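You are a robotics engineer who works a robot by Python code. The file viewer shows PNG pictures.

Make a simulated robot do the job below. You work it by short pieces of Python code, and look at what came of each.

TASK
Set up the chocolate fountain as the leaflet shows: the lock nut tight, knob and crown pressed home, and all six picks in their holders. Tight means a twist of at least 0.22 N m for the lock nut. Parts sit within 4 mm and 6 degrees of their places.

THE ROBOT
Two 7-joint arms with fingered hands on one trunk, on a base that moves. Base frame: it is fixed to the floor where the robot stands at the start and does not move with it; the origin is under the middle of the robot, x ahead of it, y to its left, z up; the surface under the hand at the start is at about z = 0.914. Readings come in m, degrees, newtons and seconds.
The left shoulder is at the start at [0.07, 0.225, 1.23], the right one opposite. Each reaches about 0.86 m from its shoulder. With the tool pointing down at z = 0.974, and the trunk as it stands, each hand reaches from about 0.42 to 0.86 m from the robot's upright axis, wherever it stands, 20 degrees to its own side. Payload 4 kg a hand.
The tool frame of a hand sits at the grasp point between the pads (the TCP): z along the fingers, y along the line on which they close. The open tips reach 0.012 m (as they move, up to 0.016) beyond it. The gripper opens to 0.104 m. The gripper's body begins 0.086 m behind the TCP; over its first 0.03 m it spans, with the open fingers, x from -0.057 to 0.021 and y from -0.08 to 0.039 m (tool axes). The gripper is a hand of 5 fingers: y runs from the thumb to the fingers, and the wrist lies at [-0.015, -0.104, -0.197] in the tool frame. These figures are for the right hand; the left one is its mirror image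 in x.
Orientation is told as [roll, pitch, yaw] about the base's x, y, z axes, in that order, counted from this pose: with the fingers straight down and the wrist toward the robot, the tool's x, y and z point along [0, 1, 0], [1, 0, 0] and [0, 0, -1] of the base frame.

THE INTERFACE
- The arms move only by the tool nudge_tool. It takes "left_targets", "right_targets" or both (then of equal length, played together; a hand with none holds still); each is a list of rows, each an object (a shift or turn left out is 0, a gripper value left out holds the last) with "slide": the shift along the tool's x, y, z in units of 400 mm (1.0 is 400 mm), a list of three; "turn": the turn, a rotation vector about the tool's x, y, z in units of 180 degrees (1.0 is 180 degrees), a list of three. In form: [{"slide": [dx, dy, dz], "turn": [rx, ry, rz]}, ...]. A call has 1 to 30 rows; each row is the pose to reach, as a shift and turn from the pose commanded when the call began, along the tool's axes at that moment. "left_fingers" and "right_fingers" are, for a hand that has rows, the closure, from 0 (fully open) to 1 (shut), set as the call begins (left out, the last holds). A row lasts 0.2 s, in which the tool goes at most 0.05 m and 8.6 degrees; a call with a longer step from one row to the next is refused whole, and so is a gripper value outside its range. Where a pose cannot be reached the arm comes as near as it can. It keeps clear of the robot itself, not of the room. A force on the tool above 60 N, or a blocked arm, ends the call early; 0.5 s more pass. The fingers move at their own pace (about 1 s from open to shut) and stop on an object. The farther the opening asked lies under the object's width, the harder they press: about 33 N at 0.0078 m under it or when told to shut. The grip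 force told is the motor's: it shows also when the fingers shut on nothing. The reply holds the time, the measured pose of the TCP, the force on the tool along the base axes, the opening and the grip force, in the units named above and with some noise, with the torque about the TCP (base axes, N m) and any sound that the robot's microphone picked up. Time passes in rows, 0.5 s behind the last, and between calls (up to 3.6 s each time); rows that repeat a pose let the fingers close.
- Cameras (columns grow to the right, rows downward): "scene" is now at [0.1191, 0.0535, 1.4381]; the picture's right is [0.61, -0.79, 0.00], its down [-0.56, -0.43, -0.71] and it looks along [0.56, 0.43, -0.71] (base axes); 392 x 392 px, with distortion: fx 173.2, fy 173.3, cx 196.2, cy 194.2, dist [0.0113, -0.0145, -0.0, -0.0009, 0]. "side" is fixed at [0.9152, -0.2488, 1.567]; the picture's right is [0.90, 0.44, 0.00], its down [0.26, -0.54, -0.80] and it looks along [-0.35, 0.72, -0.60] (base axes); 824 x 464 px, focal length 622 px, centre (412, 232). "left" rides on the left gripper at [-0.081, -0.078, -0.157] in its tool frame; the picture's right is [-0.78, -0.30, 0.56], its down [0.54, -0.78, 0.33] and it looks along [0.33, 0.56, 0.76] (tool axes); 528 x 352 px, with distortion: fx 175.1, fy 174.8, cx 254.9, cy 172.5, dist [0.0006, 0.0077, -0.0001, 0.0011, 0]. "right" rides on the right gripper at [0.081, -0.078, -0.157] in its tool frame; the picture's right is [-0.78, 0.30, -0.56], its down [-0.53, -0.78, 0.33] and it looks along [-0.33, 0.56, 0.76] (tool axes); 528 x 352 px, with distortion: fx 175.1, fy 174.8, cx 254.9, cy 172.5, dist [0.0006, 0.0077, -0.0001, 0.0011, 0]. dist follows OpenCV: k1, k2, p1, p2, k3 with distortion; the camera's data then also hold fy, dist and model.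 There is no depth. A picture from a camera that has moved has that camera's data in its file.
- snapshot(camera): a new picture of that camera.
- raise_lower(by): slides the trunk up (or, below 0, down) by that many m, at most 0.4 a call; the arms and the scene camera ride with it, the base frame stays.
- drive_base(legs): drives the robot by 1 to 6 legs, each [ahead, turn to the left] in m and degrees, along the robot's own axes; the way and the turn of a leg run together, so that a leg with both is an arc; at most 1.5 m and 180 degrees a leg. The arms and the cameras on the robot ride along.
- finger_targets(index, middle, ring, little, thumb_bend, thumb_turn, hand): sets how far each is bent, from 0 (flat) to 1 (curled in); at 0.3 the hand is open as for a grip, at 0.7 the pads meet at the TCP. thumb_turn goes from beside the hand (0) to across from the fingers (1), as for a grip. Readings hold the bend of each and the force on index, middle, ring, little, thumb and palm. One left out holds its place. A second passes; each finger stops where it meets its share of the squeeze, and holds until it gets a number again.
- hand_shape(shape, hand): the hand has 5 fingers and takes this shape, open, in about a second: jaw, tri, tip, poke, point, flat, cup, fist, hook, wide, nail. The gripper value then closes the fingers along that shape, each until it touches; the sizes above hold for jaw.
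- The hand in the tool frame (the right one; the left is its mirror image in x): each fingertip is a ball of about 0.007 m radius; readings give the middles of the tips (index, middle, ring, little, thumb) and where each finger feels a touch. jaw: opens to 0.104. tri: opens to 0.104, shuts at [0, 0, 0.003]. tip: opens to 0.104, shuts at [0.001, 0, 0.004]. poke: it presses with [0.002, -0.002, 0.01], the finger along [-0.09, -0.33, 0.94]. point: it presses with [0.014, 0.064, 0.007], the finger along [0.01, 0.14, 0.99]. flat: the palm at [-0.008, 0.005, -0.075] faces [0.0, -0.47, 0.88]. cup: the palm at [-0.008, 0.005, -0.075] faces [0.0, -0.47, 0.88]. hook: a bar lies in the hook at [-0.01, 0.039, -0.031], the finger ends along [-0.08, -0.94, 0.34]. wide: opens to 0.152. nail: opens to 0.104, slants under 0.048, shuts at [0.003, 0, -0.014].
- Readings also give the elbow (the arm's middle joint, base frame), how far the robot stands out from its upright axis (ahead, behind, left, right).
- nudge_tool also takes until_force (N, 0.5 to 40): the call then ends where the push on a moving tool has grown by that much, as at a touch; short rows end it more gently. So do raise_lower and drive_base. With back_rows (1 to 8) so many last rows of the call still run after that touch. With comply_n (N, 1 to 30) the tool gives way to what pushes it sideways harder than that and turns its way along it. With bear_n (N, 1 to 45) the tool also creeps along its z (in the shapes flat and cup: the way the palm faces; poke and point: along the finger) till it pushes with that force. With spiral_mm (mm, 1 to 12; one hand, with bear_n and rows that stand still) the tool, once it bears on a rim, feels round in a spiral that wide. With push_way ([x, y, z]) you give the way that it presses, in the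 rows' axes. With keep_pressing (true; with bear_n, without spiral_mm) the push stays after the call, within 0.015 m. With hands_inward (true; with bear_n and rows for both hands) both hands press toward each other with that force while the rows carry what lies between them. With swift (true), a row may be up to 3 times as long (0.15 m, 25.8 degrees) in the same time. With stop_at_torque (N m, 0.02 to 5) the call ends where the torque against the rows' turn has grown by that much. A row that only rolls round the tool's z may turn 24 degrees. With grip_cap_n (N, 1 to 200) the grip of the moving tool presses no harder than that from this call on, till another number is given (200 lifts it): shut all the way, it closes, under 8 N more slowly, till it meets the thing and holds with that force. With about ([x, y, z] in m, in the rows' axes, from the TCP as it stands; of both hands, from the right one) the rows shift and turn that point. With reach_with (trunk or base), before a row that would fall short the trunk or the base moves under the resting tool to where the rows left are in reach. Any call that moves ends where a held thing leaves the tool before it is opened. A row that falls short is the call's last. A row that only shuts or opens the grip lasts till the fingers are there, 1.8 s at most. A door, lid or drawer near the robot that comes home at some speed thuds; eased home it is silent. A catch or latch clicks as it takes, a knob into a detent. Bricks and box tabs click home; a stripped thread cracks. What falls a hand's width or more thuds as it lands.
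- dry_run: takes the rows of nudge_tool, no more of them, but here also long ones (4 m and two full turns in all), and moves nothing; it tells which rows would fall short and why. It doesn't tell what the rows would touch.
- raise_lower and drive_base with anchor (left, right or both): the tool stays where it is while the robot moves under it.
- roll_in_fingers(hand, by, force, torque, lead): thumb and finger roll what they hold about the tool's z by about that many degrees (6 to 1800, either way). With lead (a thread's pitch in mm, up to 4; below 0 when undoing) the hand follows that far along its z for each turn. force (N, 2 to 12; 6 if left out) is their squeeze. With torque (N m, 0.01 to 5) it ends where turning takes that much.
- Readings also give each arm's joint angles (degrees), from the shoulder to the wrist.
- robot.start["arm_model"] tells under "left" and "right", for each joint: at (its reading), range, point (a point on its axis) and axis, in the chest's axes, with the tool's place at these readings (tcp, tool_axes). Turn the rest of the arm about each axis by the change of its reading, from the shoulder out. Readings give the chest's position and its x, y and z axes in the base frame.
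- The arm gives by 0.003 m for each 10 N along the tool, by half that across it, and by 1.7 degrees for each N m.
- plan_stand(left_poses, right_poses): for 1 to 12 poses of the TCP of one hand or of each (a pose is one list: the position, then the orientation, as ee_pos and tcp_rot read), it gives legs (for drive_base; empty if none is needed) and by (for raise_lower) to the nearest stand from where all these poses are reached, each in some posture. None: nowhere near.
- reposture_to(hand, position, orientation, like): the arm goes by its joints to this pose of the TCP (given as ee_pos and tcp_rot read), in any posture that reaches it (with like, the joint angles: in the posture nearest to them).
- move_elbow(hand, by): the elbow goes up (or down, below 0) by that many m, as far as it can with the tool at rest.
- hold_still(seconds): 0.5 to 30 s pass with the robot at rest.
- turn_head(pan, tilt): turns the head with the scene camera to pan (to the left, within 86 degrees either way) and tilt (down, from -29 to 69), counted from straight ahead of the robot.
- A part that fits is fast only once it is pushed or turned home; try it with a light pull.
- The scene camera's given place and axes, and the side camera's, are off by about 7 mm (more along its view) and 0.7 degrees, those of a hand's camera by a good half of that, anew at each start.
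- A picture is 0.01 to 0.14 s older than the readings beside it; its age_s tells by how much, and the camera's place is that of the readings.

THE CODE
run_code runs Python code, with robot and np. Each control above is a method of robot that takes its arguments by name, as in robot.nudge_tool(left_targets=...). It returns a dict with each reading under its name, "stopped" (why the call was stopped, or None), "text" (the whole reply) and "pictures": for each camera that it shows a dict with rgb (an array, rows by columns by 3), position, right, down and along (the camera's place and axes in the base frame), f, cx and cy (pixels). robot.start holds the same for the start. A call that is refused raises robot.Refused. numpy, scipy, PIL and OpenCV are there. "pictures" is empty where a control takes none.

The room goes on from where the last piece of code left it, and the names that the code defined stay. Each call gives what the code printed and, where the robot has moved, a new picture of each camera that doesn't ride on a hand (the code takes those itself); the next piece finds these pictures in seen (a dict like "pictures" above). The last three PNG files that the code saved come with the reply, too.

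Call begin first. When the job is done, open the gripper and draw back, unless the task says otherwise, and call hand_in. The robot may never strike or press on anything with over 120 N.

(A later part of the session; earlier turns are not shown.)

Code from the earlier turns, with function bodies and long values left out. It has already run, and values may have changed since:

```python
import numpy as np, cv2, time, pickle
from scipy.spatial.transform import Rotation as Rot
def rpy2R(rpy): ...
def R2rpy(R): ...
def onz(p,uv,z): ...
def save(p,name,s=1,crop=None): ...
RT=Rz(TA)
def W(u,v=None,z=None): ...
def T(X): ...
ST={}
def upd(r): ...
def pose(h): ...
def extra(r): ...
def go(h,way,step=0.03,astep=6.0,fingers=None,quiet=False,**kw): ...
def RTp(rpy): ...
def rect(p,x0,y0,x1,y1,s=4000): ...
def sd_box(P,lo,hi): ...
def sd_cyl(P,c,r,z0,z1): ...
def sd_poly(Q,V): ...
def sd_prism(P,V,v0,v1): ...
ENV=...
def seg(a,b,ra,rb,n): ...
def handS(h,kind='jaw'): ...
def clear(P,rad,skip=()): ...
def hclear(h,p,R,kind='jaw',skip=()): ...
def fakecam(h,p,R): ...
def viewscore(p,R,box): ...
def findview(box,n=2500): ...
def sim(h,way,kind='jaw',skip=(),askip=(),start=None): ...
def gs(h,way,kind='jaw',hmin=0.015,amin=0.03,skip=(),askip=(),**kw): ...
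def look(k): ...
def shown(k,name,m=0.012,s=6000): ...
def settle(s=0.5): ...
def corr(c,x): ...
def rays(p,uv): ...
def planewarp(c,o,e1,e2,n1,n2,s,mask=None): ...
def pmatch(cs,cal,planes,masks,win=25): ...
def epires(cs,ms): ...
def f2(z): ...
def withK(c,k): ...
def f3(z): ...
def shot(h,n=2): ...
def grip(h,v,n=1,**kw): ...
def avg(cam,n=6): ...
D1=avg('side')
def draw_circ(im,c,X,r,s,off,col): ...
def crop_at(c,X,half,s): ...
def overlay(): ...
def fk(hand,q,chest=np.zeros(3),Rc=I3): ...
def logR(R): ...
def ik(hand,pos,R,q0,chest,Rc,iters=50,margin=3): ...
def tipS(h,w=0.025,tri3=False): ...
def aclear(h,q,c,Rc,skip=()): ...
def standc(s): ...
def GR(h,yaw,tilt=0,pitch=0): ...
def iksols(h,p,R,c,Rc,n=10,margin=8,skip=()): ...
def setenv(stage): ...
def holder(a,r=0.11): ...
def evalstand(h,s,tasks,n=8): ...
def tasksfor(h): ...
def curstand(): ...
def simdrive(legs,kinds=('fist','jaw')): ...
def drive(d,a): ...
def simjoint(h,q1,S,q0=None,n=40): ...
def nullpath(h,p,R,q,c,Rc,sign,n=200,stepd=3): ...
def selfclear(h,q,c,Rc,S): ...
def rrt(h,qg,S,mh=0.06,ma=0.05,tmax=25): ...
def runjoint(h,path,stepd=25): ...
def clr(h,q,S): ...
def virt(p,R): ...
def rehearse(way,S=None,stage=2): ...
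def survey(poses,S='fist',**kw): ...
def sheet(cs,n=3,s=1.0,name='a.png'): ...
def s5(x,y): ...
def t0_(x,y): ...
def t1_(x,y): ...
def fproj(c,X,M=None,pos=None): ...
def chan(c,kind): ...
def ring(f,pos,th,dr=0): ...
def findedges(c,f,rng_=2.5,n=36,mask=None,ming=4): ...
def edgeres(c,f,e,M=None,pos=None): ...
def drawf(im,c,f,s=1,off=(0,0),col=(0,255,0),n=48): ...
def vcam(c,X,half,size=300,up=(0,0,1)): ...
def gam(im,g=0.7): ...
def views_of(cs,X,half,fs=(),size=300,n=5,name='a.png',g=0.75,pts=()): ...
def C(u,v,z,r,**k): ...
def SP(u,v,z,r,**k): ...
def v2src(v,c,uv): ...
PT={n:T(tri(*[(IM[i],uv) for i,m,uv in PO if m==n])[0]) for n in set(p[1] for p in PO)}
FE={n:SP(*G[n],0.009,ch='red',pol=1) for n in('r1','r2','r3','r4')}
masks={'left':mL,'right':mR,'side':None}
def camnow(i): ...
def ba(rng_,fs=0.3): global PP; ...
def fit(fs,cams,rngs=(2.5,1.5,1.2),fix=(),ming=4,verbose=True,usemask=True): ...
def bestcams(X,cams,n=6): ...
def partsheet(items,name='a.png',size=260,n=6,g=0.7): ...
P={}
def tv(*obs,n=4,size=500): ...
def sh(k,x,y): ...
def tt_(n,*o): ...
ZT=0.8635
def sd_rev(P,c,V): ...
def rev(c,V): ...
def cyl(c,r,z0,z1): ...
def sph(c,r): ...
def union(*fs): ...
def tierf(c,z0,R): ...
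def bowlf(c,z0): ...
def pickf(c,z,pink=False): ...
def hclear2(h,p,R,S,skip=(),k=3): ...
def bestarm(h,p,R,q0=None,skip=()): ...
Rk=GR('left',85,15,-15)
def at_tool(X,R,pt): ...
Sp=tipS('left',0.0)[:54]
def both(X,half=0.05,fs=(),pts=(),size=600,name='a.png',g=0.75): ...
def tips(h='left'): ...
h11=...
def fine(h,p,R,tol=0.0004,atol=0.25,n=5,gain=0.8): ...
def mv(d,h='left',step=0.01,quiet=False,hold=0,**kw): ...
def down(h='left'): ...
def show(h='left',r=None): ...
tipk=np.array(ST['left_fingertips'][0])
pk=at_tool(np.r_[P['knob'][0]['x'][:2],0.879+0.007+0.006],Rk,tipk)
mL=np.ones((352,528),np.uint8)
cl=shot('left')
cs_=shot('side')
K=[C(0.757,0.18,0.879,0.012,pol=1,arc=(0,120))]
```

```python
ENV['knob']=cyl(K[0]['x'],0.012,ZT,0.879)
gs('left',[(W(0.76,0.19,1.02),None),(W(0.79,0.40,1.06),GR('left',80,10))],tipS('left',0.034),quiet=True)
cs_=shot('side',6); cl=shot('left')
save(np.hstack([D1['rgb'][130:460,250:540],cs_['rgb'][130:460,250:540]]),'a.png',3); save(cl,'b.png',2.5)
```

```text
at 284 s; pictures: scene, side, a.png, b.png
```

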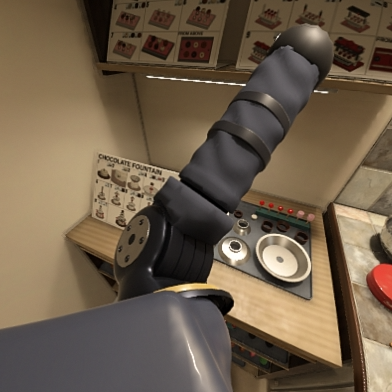

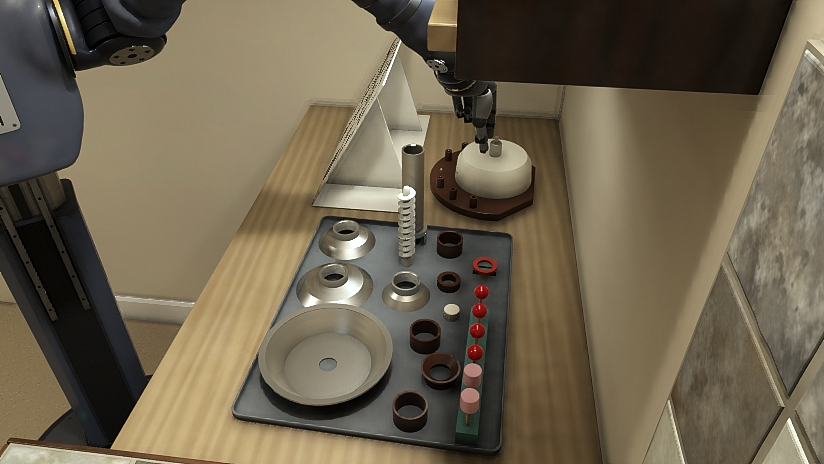

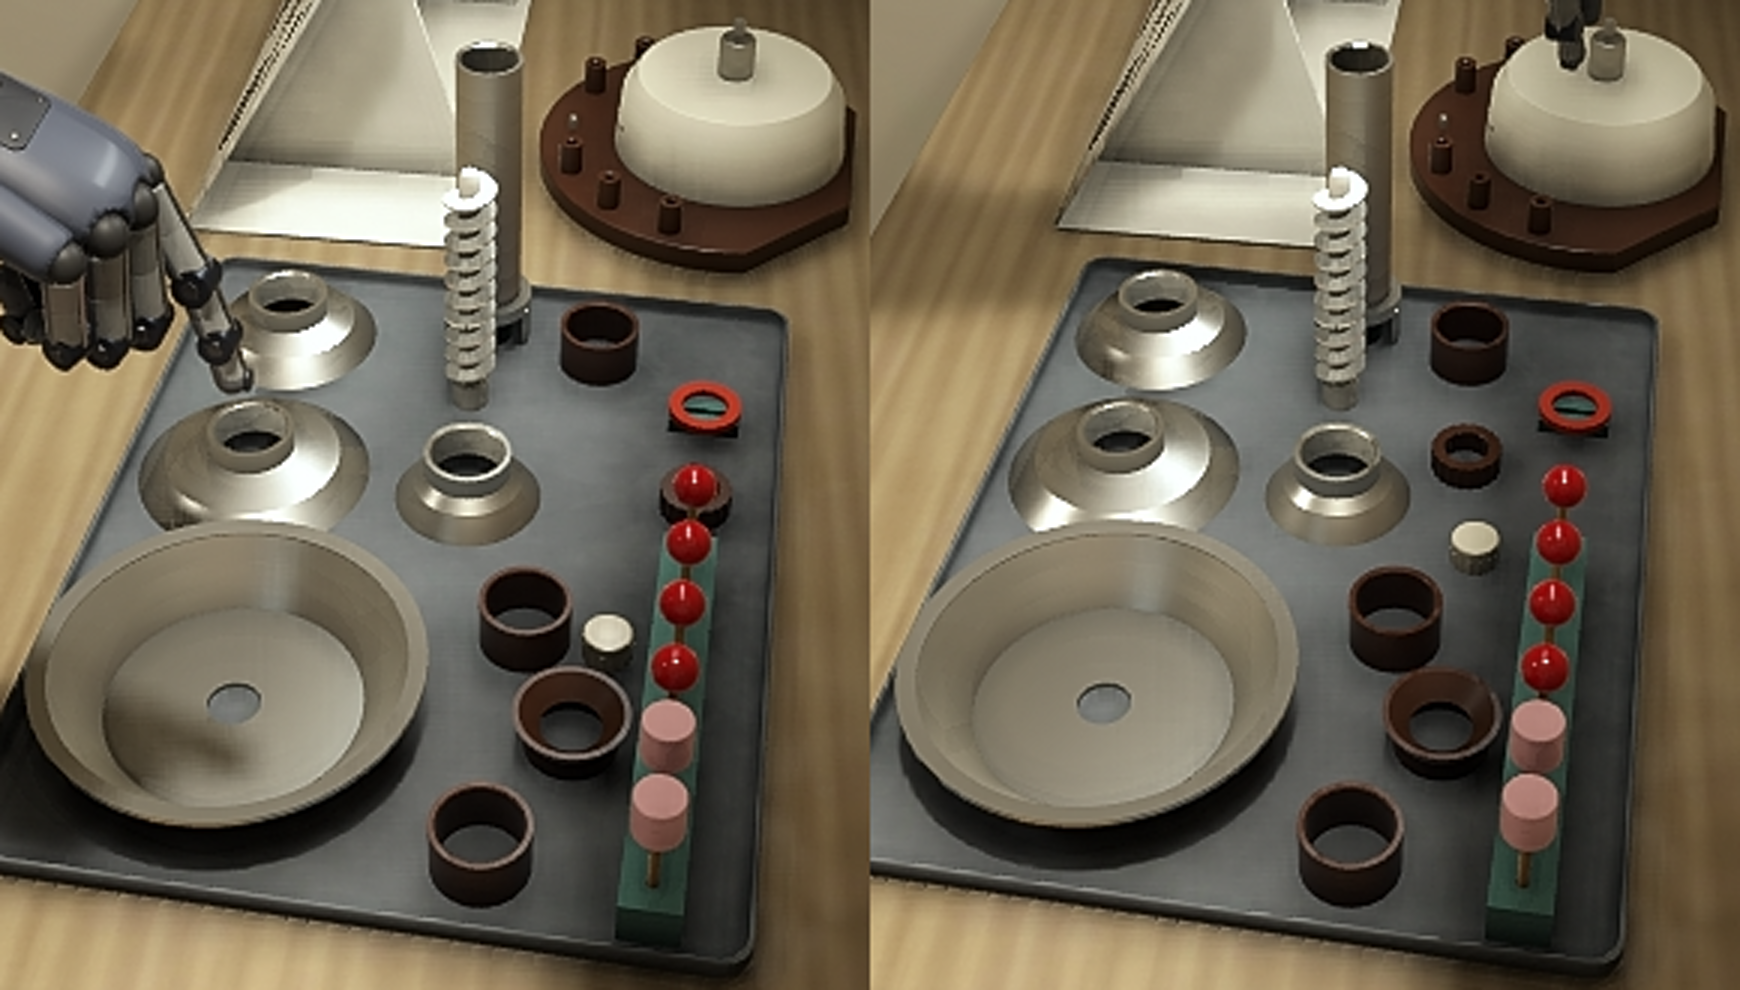

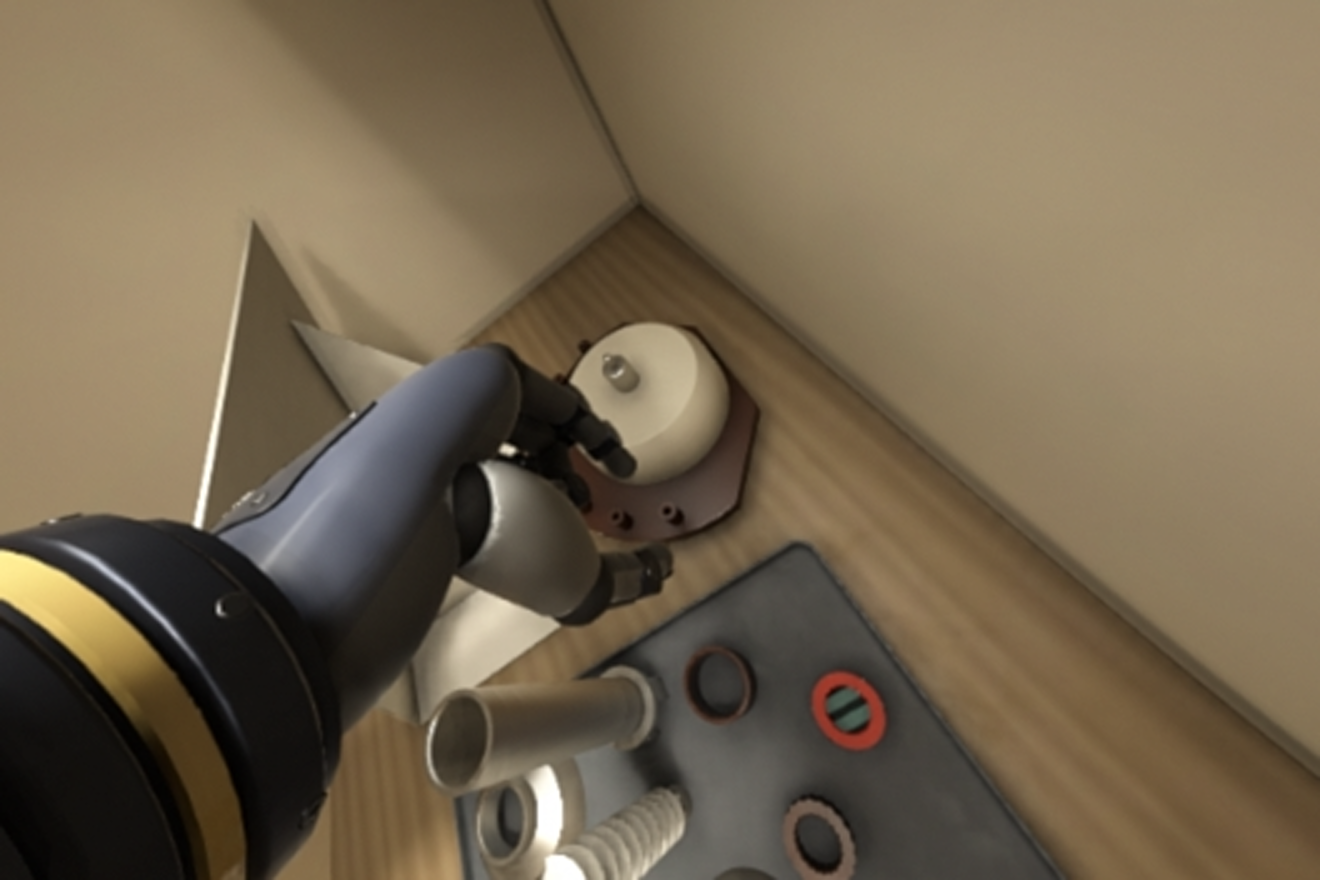

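```python
def upd(r):
    if 'left_ee_pos' in r:
        ST.clear(); ST.update({k:v for k,v in r.items() if k not in('pictures',)})
        for ln in r['text'].split('\n'):
            if any(w in ln.lower() for w in('sound','heard','click','thud','crack','micro','slip','left the')): print('   !!',r['time'],ln)
    return r
Nn=[C(0.745,0.25,0.8775,0.019,ch='log'),C(0.745,0.25,0.8775,0.0123,pol=-1,ch='log')]
Nn[0]['x'][:2]=Nn[1]['x'][:2]=T(onz(cs_,(449,279),0.8775))[:2]
fit(Nn,[cl,cs_],fix=[(0,2),(0,3),(1,2),(1,3)]); ENV['nut']=cyl(Nn[0]['x'],0.019,ZT,0.878)
S=tipS('left',0.034); Rk=GR('left',100,2); kp=np.r_[K[0]['x'][:2],0.877]
print(hclear2('left',W(kp),Rk,S,skip=('knob','tray','table'),k=5))
gs('left',[(W(0.77,0.2,1.04),Rk),(W(kp)+[0,0,0.03],Rk)],S,hmin=0.005,quiet=True); print(fine('left',W(kp)+[0,0,0.025],Rk))
cl=shot('left'); fit(K,[cl],rngs=(3,1.5),fix=[(0,2),(0,3)]); views_of([cl,shot('side')],K[0]['x'][:3],0.06,K+[SP(*tips()[0],0.007),SP(*tips()[4],0.007)],600,2); print(ST['left_fingertips'])
```

```text
[[0.7462, 0.2472, 0.8775, 0.019], [0.7462, 0.2472, 0.8775, 0.0123]] n 157 med 0.16
[(14.2, 'tS', 46), (14.7, 'rack', 55), (14.8, 'nut', 26), (16.6, 'r1', 52), (18.1, 'sB', 55)]
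[-0.59  0.94  1.  ]
[[0.7567, 0.1764, 0.879, 0.012]] n 23 med 0.17
[[-0.0002, 0.0239, 0.0038], [0.0089, -0.0036, -0.0461], [0.025, -0.0068, -0.055], [0.0369, -0.0074, -0.0622], [0.0, -0.0247, 0.0037]]
at 294 s; pictures: scene, side, a.png
```

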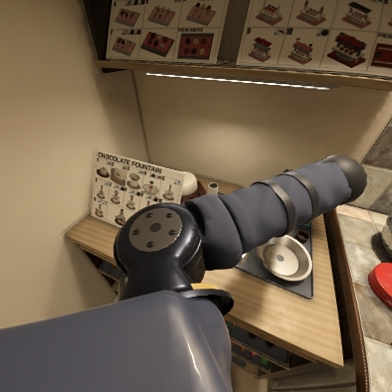

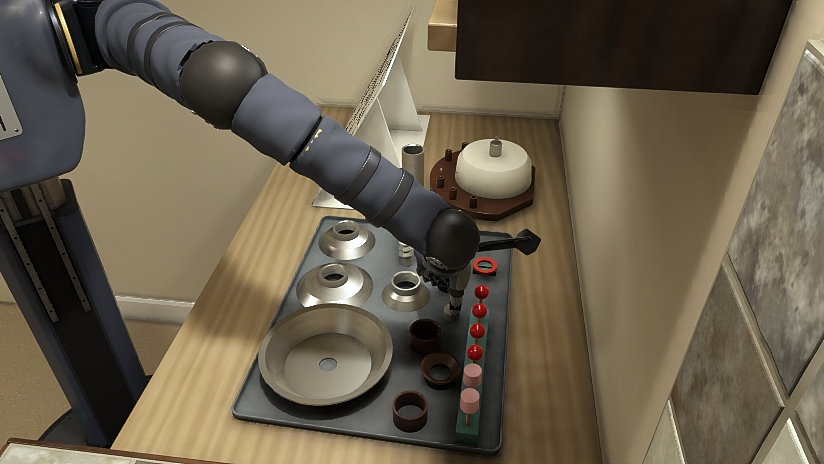

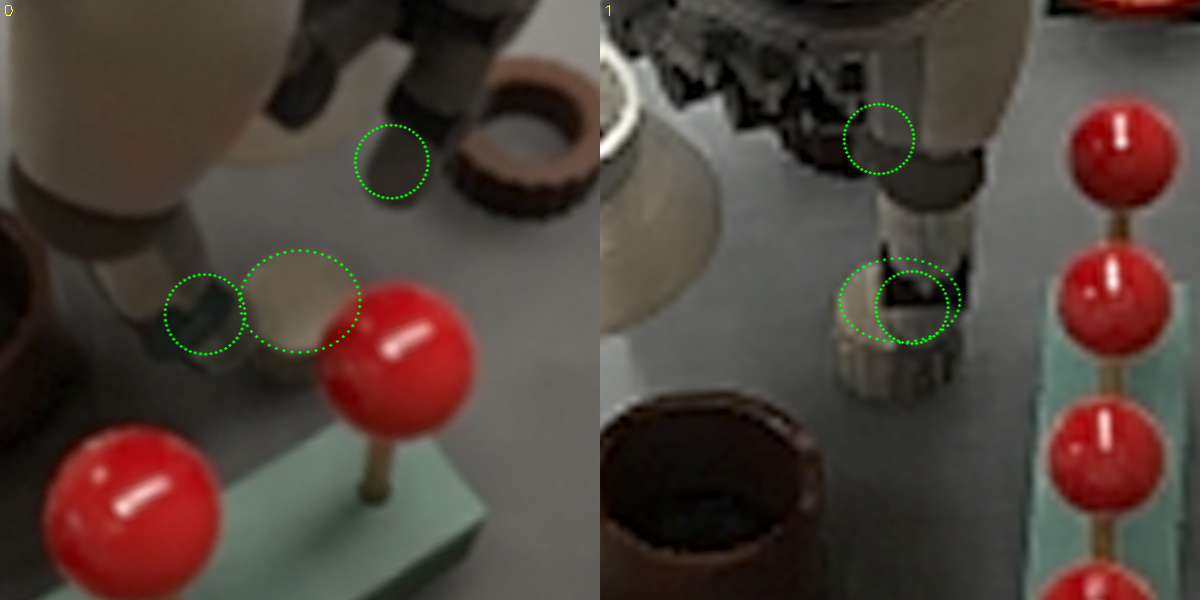

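```python
def sealpos():
    c=shot('left',2); f=[SP(*FE[n]['x'],ch='red',pol=1) for n in('r2',)]; fit(f,[c],rngs=(3,1.5),fix=[(0,2),(0,3)],verbose=False); return (f[0]['x'][:2]-FE['r2']['x'][:2])*1000
p0=T(pose('left')[0]); cmd=np.zeros(3)
for d in [(0.5,0,0)]*4+[(-0.5,0,0)]*4+[(0,0.5,0)]*3+[(0,-0.5,0)]*3+[(0,0,0)]*2:
    mv(np.array(d)/1000,quiet=True); cmd+=d; a=(T(pose('left')[0])-p0)*1000; s=sealpos()
    print(cmd,a.round(2),((T(pose('left')[0])-p0)*1000).round(2),'cam',s.round(2),ST['left_tcp_rot'],ST['left_joint angles'],ST['chest position'])
```

```text
[0.5 0.  0. ] [0. 0. 0.] [0. 0. 0.] cam [0.63 0.54] [-2.1, -0.3, 118.9] [96.4, 7.9, 138.7, 61.2, 12.4, 64.1, -57.7] [-0.0388, 0.2222, 1.2578]
[1. 0. 0.] [ 2.11 -1.25 -0.6 ] [ 2.14 -1.16 -0.6 ] cam [0.01 1.53] [-2.1, -0.3, 118.9] [96.3, 8.0, 138.7, 60.9, 12.4, 64.2, -57.7] [-0.0388, 0.2222, 1.2578]
[1.5 0.  0. ] [ 2.17 -1.07 -0.6 ] [ 2.17 -1.07 -0.6 ] cam [-0.07  1.55] [-2.1, -0.3, 118.9] [96.3, 8.0, 138.7, 60.9, 12.4, 64.2, -57.7] [-0.0388, 0.2222, 1.2578]
[2. 0. 0.] [ 3.2  -2.37 -0.1 ] [ 3.02 -1.99 -0.2 ] cam [1.04 1.49] [-2.1, -0.3, 118.9] [96.1, 8.2, 138.7, 60.3, 12.4, 64.5, -57.7] [-0.0388, 0.2222, 1.2578]
[1.5 0.  0. ] [ 2.92 -1.96 -0.3 ] [ 3.02 -1.99 -0.3 ] cam [1.08 1.4 ] [-2.1, -0.3, 118.9] [96.1, 8.2, 138.7, 60.3, 12.4, 64.5, -57.7] [-0.0388, 0.2222, 1.2578]
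[1. 0. 0.] [ 2.58 -1.73 -0.1 ] [ 2.73 -1.89  0.  ] cam [-0.06  0.53] [-2.1, -0.3, 118.9] [96.1, 8.1, 138.7, 60.5, 12.5, 64.5, -57.7] [-0.0388, 0.2222, 1.2578]
[0.5 0.  0. ] [ 2.83 -1.93 -0.6 ] [ 2.73 -1.89 -0.7 ] cam [0.82 0.89] [-2.1, -0.3, 118.9] [96.1, 7.9, 138.7, 60.6, 12.5, 64.4, -57.6] [-0.0388, 0.2223, 1.2578]
[0. 0. 0.] [ 2.7  -1.99 -0.7 ] [ 2.73 -1.89 -0.7 ] cam [0.75 0.82] [-2.1, -0.3, 118.9] [96.1, 7.9, 138.7, 60.6, 12.5, 64.4, -57.6] [-0.0388, 0.2222, 1.2578]
[0.  0.5 0. ] [ 1.82 -1.47 -2.5 ] [ 1.98 -1.63 -2.3 ] cam [0.3  0.46] [-2.1, -0.3, 118.9] [96.2, 7.9, 138.7, 60.9, 12.5, 64.2, -57.7] [-0.0388, 0.2222, 1.2578]
[0. 1. 0.] [ 1.98 -1.63 -2.3 ] [ 1.98 -1.63 -2.4 ] cam [0.14 0.41] [-2.1, -0.3, 118.9] [96.2, 7.9, 138.7, 60.9, 12.5, 64.2, -57.7] [-0.0388, 0.2222, 1.2578]
[0.  1.5 0. ] [1.34 1.44 0.  ] [1.31 1.35 0.1 ] cam [1.3 1.4] [-2.1, -0.3, 118.9] [96.4, 7.9, 138.6, 61.2, 12.5, 64.1, -57.8] [-0.0387, 0.2222, 1.2578]
[0. 1. 0.] [ 1.54 -1.37 -1.4 ] [ 1.63 -1.41 -1.  ] cam [0.97 1.45] [-2.1, -0.3, 118.9] [96.2, 7.9, 138.7, 61.0, 12.5, 64.2, -57.7] [-0.0388, 0.2222, 1.2578]
[0.  0.5 0. ] [ 1.   -1.72  0.6 ] [ 1.06 -1.84  0.3 ] cam [ 0.25 -0.2 ] [-2.1, -0.3, 118.9] [96.4, 7.7, 138.7, 61.2, 12.5, 64.1, -57.7] [-0.0388, 0.2222, 1.2578]
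[0. 0. 0.] [ 0.63 -3.39 -0.5 ] [ 0.66 -3.3  -0.6 ] cam [1.33 0.39] [-2.1, -0.3, 118.9] [96.3, 7.8, 138.7, 60.9, 12.6, 64.4, -57.6] [-0.0388, 0.2222, 1.2578]
[0. 0. 0.] [ 0.66 -3.3  -0.6 ] [ 0.63 -3.39 -0.6 ] cam [1.19 0.16] [-2.1, -0.3, 118.9] [96.3, 7.8, 138.7, 60.9, 12.6, 64.4, -57.6] [-0.0388, 0.2222, 1.2578]
[0. 0. 0.] [ 0.63 -3.39 -0.6 ] [ 0.63 -3.39 -0.6 ] cam [1.16 0.22] [-2.1, -0.3, 118.9] [96.3, 7.8, 138.7, 60.9, 12.6, 64.4, -57.6] [-0.0388, 0.2222, 1.2578]
at 309 s; pictures: scene, side
```

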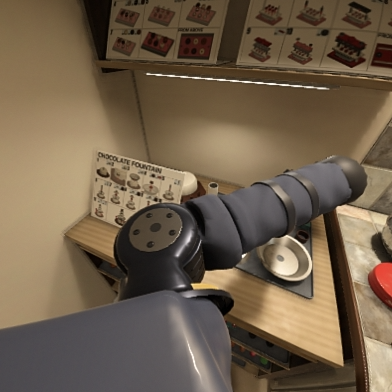

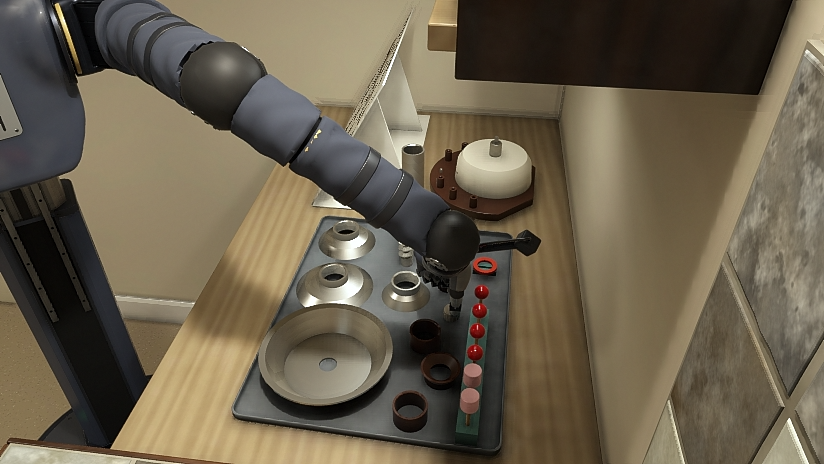

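```python
def fine(h,p,R,tol=0.001,atol=0.4,n=4,gain=0.7):
    for i in range(n):
        settle(); p0,Ra=pose(h); rv=Rot.from_matrix(Ra.T@R).as_rotvec(); e=p-p0
        if np.linalg.norm(e)<tol and np.degrees(np.linalg.norm(rv))<atol: break
        assert np.linalg.norm(e)<0.03
        g=gain if np.linalg.norm(e)<0.004 else 0.9
        r=upd(robot.nudge_tool(**{h+'_targets':[{'slide':(Ra.T@e*g/0.4).tolist(),'turn':(rv*g/np.pi).tolist()}]}))
        if r['stopped']: show(h); break
    else: settle()
    return (T(pose(h)[0]-p)*1000).round(2)
kp=np.r_[0.7560,0.1765,0.8785]
go('left',(W(kp),Rk),step=0.004,until_force=3); print(fine('left',W(kp),Rk)); 
r=grip('left',1.0,4,grip_cap_n=8); show(); print(ST['left_fingertips'])
cl,cs_=both(K[0]['x'][:3],0.05,K+[SP(*tips()[0],0.007),SP(*tips()[4],0.007)])
```

```text
[t=311.0] T[0.7565 0.1764 0.8774] rpy[-1.7  0.3 99.9] F[0.2 0.2 0.5] M[ 0.03 -0.    0.03] w=0.0337 g=0.1 ff=[0.0, 0.0, 0.1, 0.0, 0.0, 0.0] q=[92, 8, 137, 58, 17, 64, -59]
[1.44 0.34 0.  ]
[t=317.3] T[0.7574 0.1768 0.8785] rpy[ -1.9  -0.1 100.1] F[-0.4  0.1  0. ] M[-0.02 -0.02  0.06] w=0.0233 g=3.6 ff=[3.1, 0.1, 0.0, 0.0, 3.0, 0.0] q=[92, 8, 137, 58, 17, 65, -58]
   >> ['left_touch: [[-0.001, 0.0121, 0.0037], -, -, -, [0.0001, -0.0129, 0.0038]]']
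[[-0.0003, 0.0177, 0.0039], [0.0077, -0.003, -0.0561], [0.0252, -0.0066, -0.0628], [0.0352, -0.0077, -0.0685], [-0.0006, -0.0188, 0.003]]
at 318 s; pictures: scene, side, a.png
```

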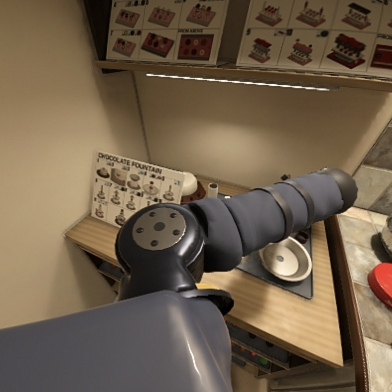

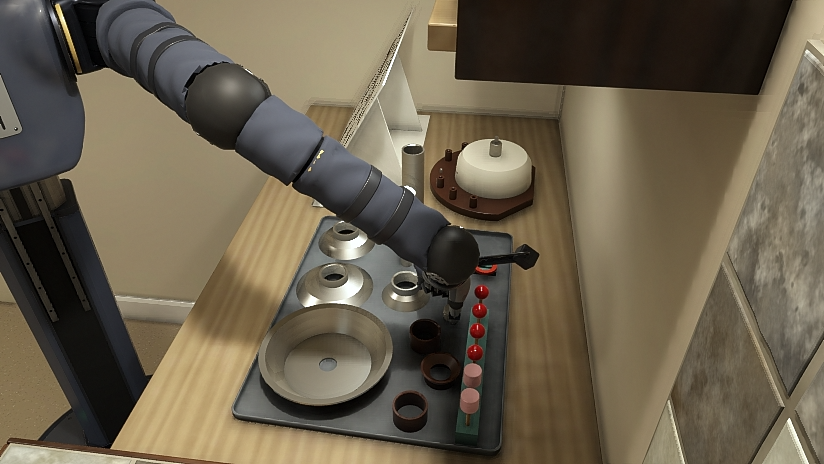

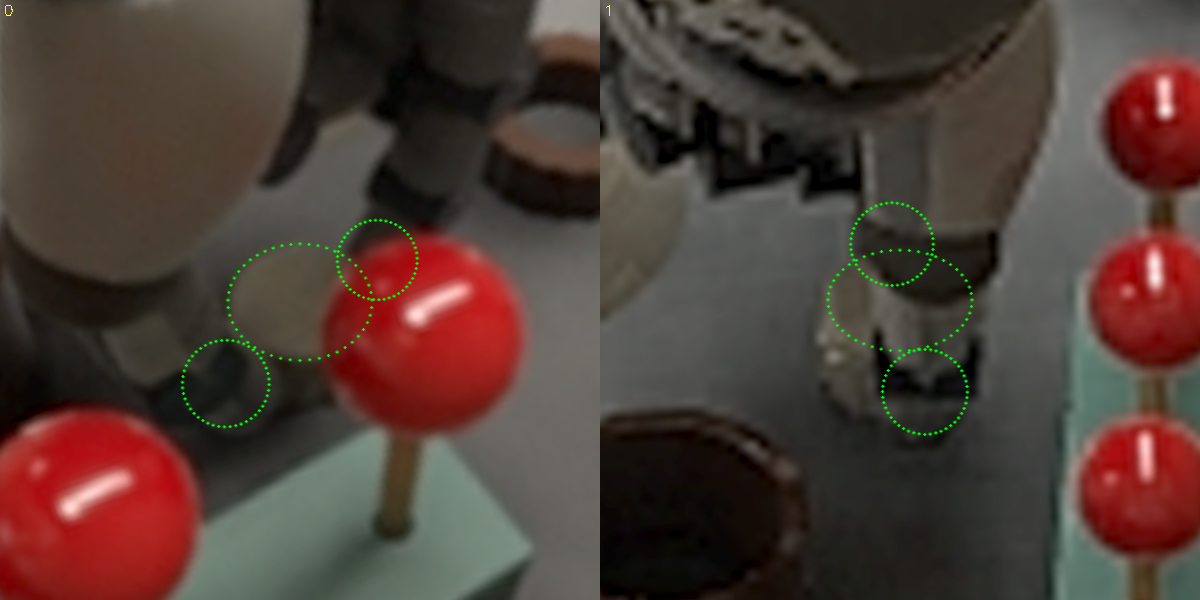

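```python
Rg=pose('left')[1]; pg=pose('left')[0]
mv([0,0,0.03],step=0.006); settle()
S=tipS('left',0.024)
gs('left',[(W(0.765,0.2,1.0),None),(W(0.78,0.38,1.02),None)],S,skip=('knob',),quiet=True); ENV.pop('knob')
settle(); show()
p,R=pose('left'); X=T(p+R@Rg.T@(W(K[0]['x'][:3])-pg))
Kh=[C(*X,0.012,pol=1,arc=(0,180)),C(X[0],X[1],X[2]-0.0155,0.012,arc=(120,180))]
cl,cs_=both(X,0.035,Kh,g=0.6); print(X)
```

```text
[t=319.6] T[0.756  0.1779 0.9094] rpy[ -1.9  -0.1 100.1] F[-1.2  0.9  0.1] M[-0.02  0.02 -0.02] w=0.0234 g=3.9 ff=[3.0, 0.0, 0.0, 0.0, 3.0, 0.1] q=[96, 7, 136, 61, 16, 65, -60]
   >> ['left_touch: [[-0.0007, 0.012, 0.0041], -, -, -, [0.0003, -0.0127, 0.0031]]']
[t=323.3] T[0.7792 0.3792 1.0231] rpy[ -2.3  -0.1 100.1] F[-0.2  0.1 -0.6] M[ 0.03 -0.02  0.05] w=0.0205 g=3.2 ff=[3.0, 0.0, 0.1, 0.0, 2.9, 0.0] q=[113, 20, 123, 78, 10, 53, -82]
   >> ['left_touch: [[-0.0008, 0.0125, 0.004], -, -, -, [-0.0005, -0.013, 0.0035]]']
[0.7785 0.3787 1.0236]
at 324 s; pictures: scene, side, a.png
```

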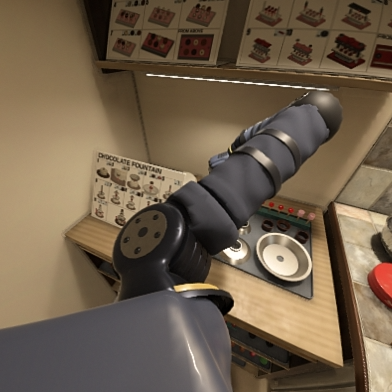

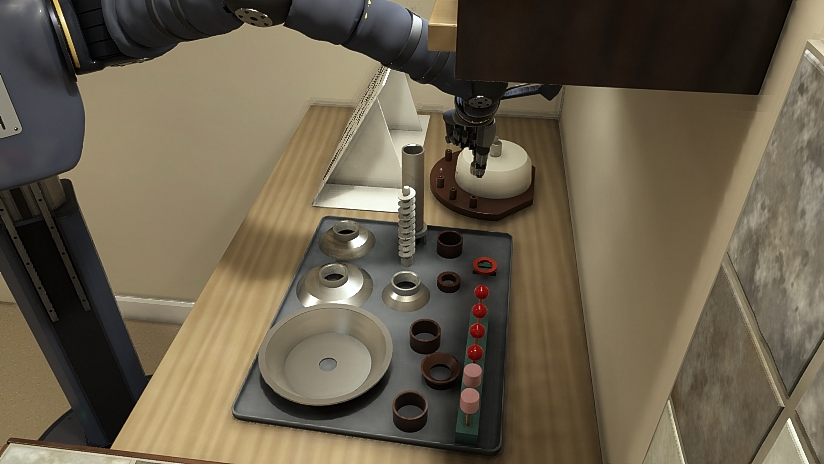

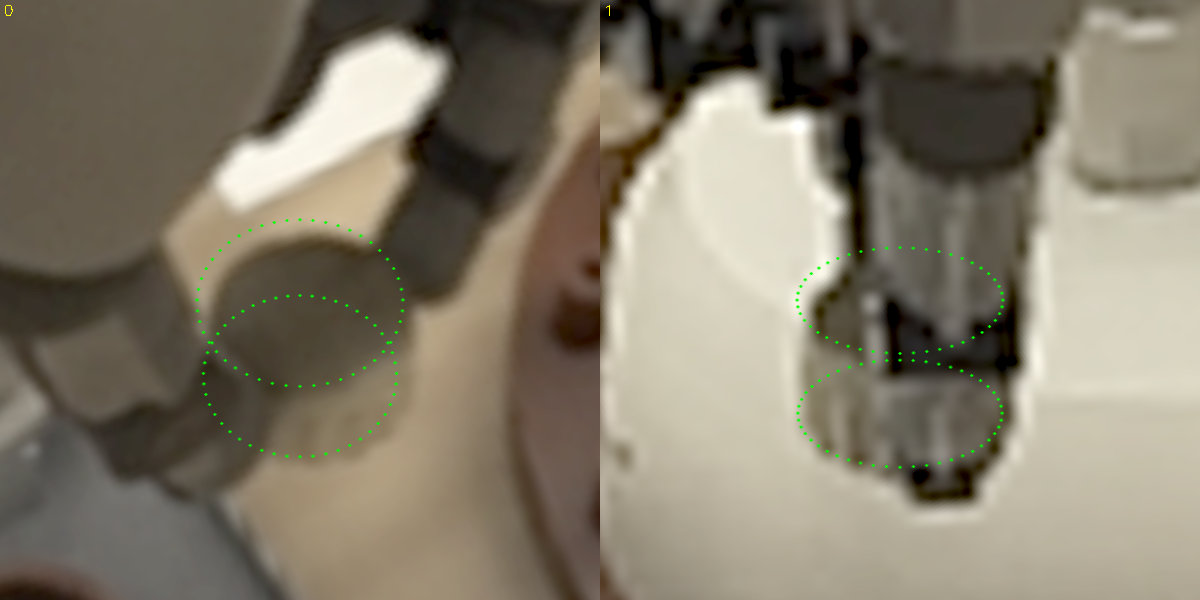

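```python
grip('left',1.0,3,grip_cap_n=20); show()
Rp=GR('left',116,2); pin2=PT['pin'][:2]
way=[(W(0.745,0.53,1.02),Rp),(W(np.r_[pin2,0.99]),Rp),(W(np.r_[pin2,0.925]),Rp)]
print(sim('left',way,S)); 
gs('left',way[:2],S,hmin=0.008,amin=0.025); settle()
print(sim('left',(W(np.r_[pin2,0.892]),Rp),S))
```

```text
[t=325.1] T[0.7792 0.3788 1.0231] rpy[ -2.3  -0.1 100.1] F[ 0.7 -0.1 -0.4] M[0. 0. 0.] w=0.0205 g=8.9 ff=[8.0, 0.0, 0.1, 0.0, 8.2, 0.0] q=[113, 20, 123, 78, 10, 53, -82]
   >> ['left_touch: [[-0.0005, 0.0125, 0.0049], -, -, -, [0.0002, -0.0116, 0.0047]]']
((0.0198, 'dome', 57), (0.0525, 'leaflet', 14), np.float64(0.0), array([107.,  45., 124.,  78.,  12.,  40., -82.]))
[t=327.5] T[0.7045 0.579  0.9857] rpy[ -1.6   0.1 115.7] F[-0.2 -0.9 -0.3] M[ 0.04 -0.03  0.02] w=0.02 g=9.4 ff=[8.1, 0.0, 0.0, 0.0, 8.2, 0.0] q=[116, 41, 115, 82, 12, 44, -87]
   >> ['left_touch: [[-0.0008, 0.0131, 0.0047], -, -, -, [0.0, -0.0122, 0.0041]]']
   sim ((0.0373, 'tube', 48), (0.0639, 'shelf', 10), np.float64(0.0), array([116.,  41., 114.,  82.,  11.,  44., -86.])) now arm (0.0821, 'shelf', 8)
((0.0045, 'plate', 28), (0.0412, 'leaflet', 14), np.float64(0.0), array([101.,  46., 129.,  75.,  13.,  39., -81.]))
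at 328 s; pictures: scene, side
```

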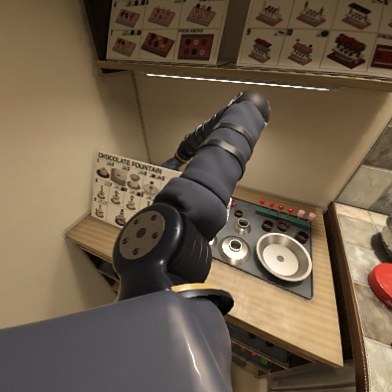

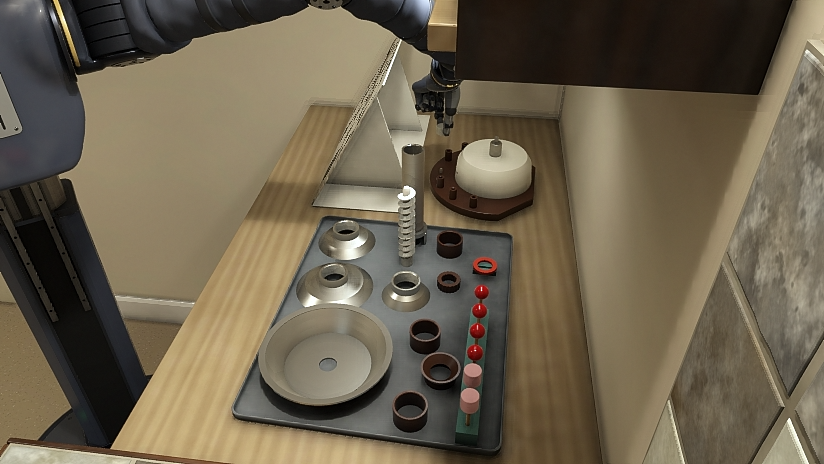

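```python
gs('left',(W(np.r_[pin2,0.925]),Rp),S,hmin=0.005,amin=0.025,step=0.01,until_force=4); print(fine('left',W(np.r_[pin2,0.922]),Rp))
def knobin():
    p,R=pose('left'); X=T(p+R@[-0.0004,0.0002,0.0]); return [C(*X,0.012),C(X[0],X[1],X[2]-0.015,0.012)]
HP_=[PT[k] for k in('h30','h53','h76','hm30','hm53','hm76','pin','sp')]
cl,cs_=both(np.r_[pin2,0.9],0.045,knobin(),pts=HP_,g=0.6,size=750); show(); save(cl,'b.png',2)
```

```text
[t=330.9] T[0.7037 0.5783 0.9278] rpy[ -2.4   0.1 116. ] F[-0.2  0.5 -1.1] M[ 0.01 -0.    0.01] w=0.0204 g=9.0 ff=[8.3, 0.0, 0.0, 0.0, 8.5, 0.0] q=[107, 44, 123, 79, 13, 40, -83]
   >> ['left_touch: [[0.0005, 0.0135, 0.0044], -, -, -, [0.0007, -0.0124, 0.0042]]']
   sim ((0.0198, 'dome', 57), (0.0525, 'leaflet', 14), np.float64(0.0), array([107.,  44., 123.,  78.,  13.,  40., -83.])) now arm (0.053, 'leaflet', 14)
[-0.47 -1.52 -1.  ]
[t=336.8] T[0.7025 0.5767 0.9211] rpy[ -1.9   0.  116. ] F[0.4 0.2 0.3] M[0.01 0.03 0.01] w=0.0202 g=9.2 ff=[8.6, 0.1, 0.1, 0.1, 8.6, 0.0] q=[106, 45, 124, 78, 12, 40, -83]
   >> ['left_touch: [[-0.0003, 0.0125, 0.005], -, -, -, [0.0002, -0.0126, 0.0032]]']
at 337 s; pictures: scene, side, a.png, b.png
```

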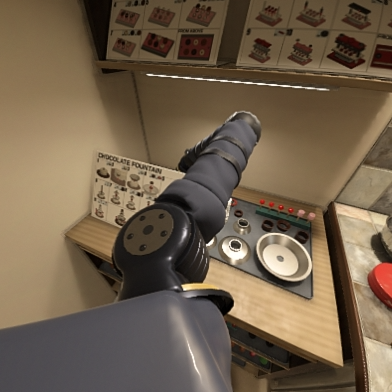

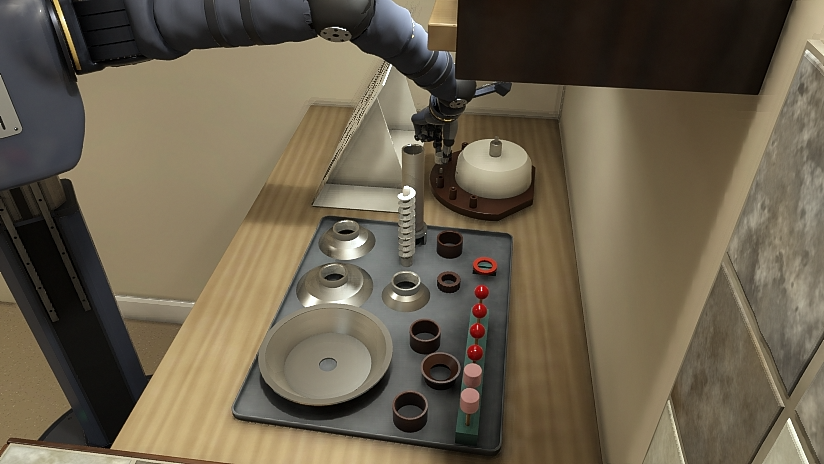

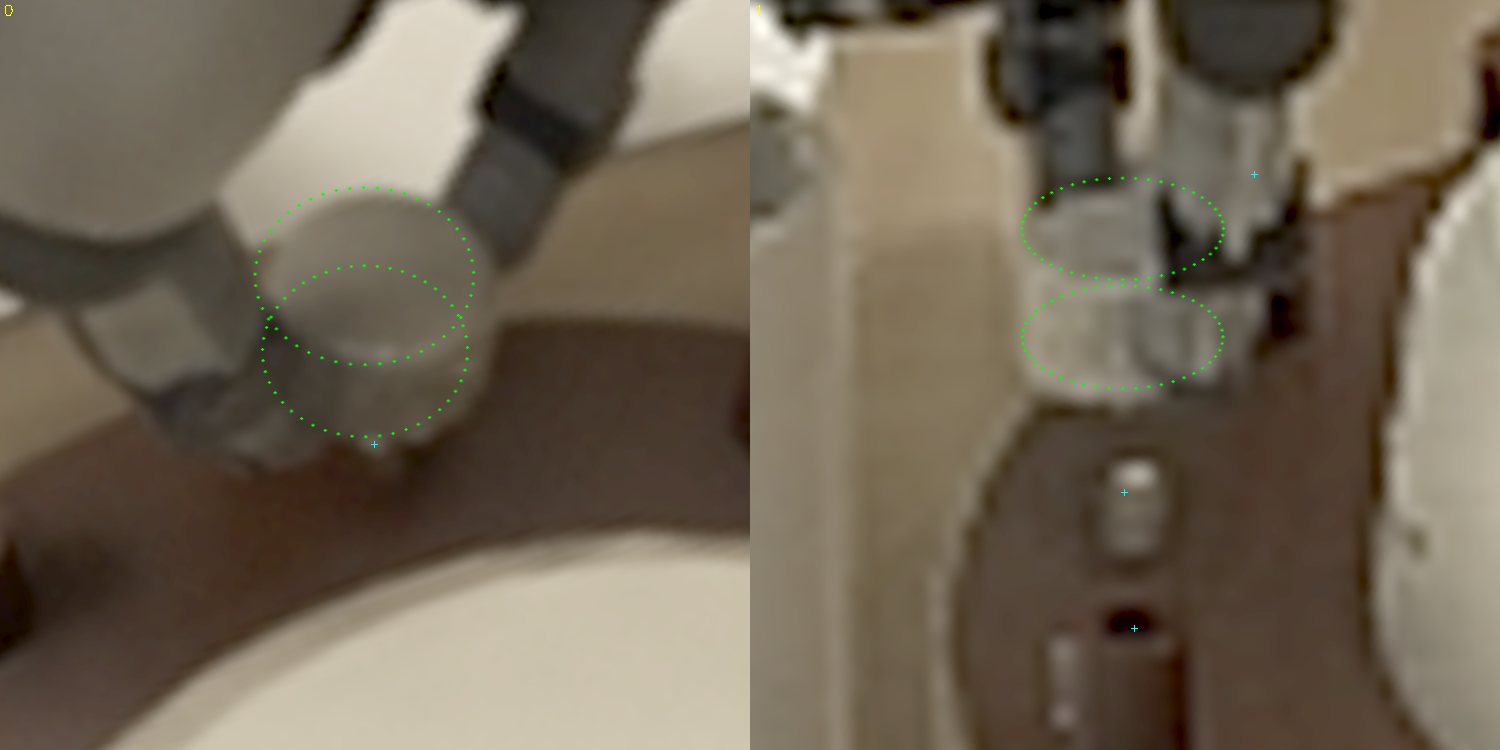

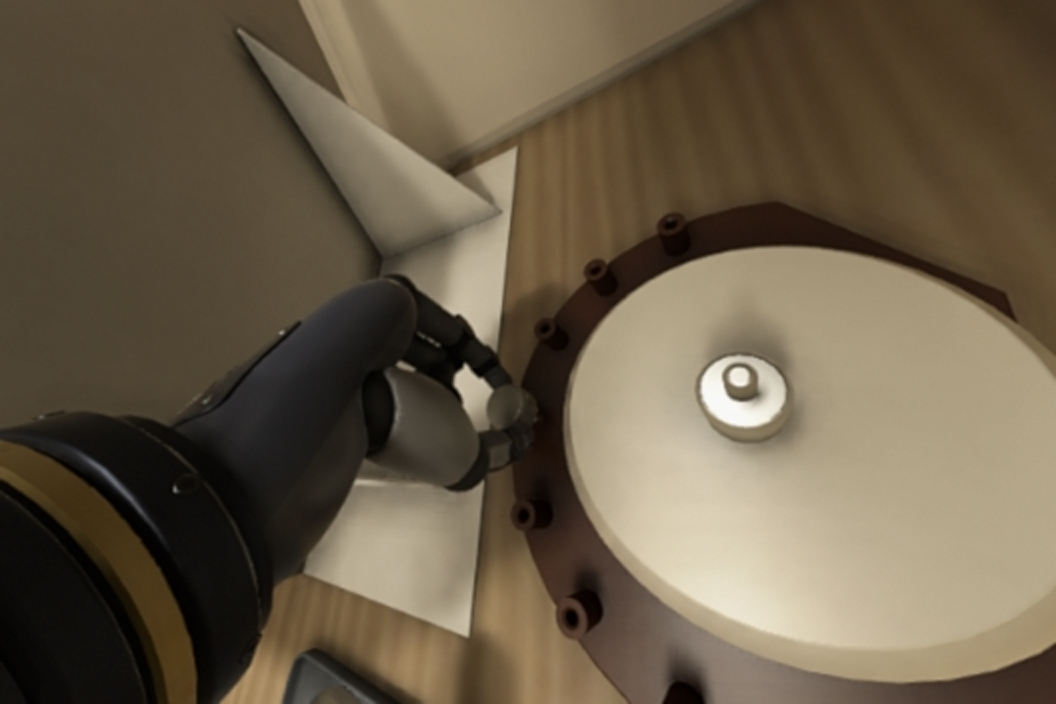

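```python
mv([0.0016,-0.0006,-0.012],step=0.003); settle()
cl,cs_=both(np.r_[pin2,0.89],0.03,knobin(),pts=HP_,g=0.6,size=600,name='b.png')
r=mv([0,0,-0.018],step=0.001,until_force=3); settle(); show()
cl,cs_=both(np.r_[pin2,0.89],0.03,knobin(),pts=HP_,g=0.6,size=600)
```

```text
[t=338.1] T[0.7065 0.577  0.9097] rpy[ -1.9   0.  116. ] F[ 0.   0.4 -0.5] M[-0.01  0.01  0.02] w=0.0202 g=8.8 ff=[8.6, 0.0, 0.0, 0.0, 8.7, 0.0] q=[104, 46, 126, 76, 12, 40, -82]
   >> ['left_touch: [[-0.0003, 0.0131, 0.0053], -, -, -, [-0.0001, -0.0116, 0.0027]]']
[t=343.8] T[0.7057 0.5782 0.8948] rpy[ -2.   0. 116.] F[ 0.4 -0.1  2.3] M[0.03 0.01 0.01] w=0.0198 g=12.6 ff=[12.6, 0.0, 0.0, 0.0, 12.3, 0.0] q=[101, 46, 128, 75, 13, 40, -81]
   >> ['left_touch: [[-0.0001, 0.0131, 0.0055], -, -, -, [-0.0001, -0.0117, 0.0033]]', "stopped in row 18 (left hand): the force on the tool changed by as much as was asked; the commanded pose now lies on the row's line, as far along as the tool got"]
[t=344.3] T[0.7057 0.5782 0.8949] rpy[ -2.   0. 116.] F[-0.3  0.4  3.6] M[ 0.06  0.04 -0.02] w=0.0195 g=19.9 ff=[17.8, 0.1, 0.1, 0.0, 17.2, 0.0] q=[101, 46, 128, 75, 13, 40, -81]
   >> ['left_touch: [[0.0003, 0.013, 0.0039], -, -, -, [0.0003, -0.0123, 0.0025]]']
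at 345 s; pictures: scene, side, b.png, a.png
```

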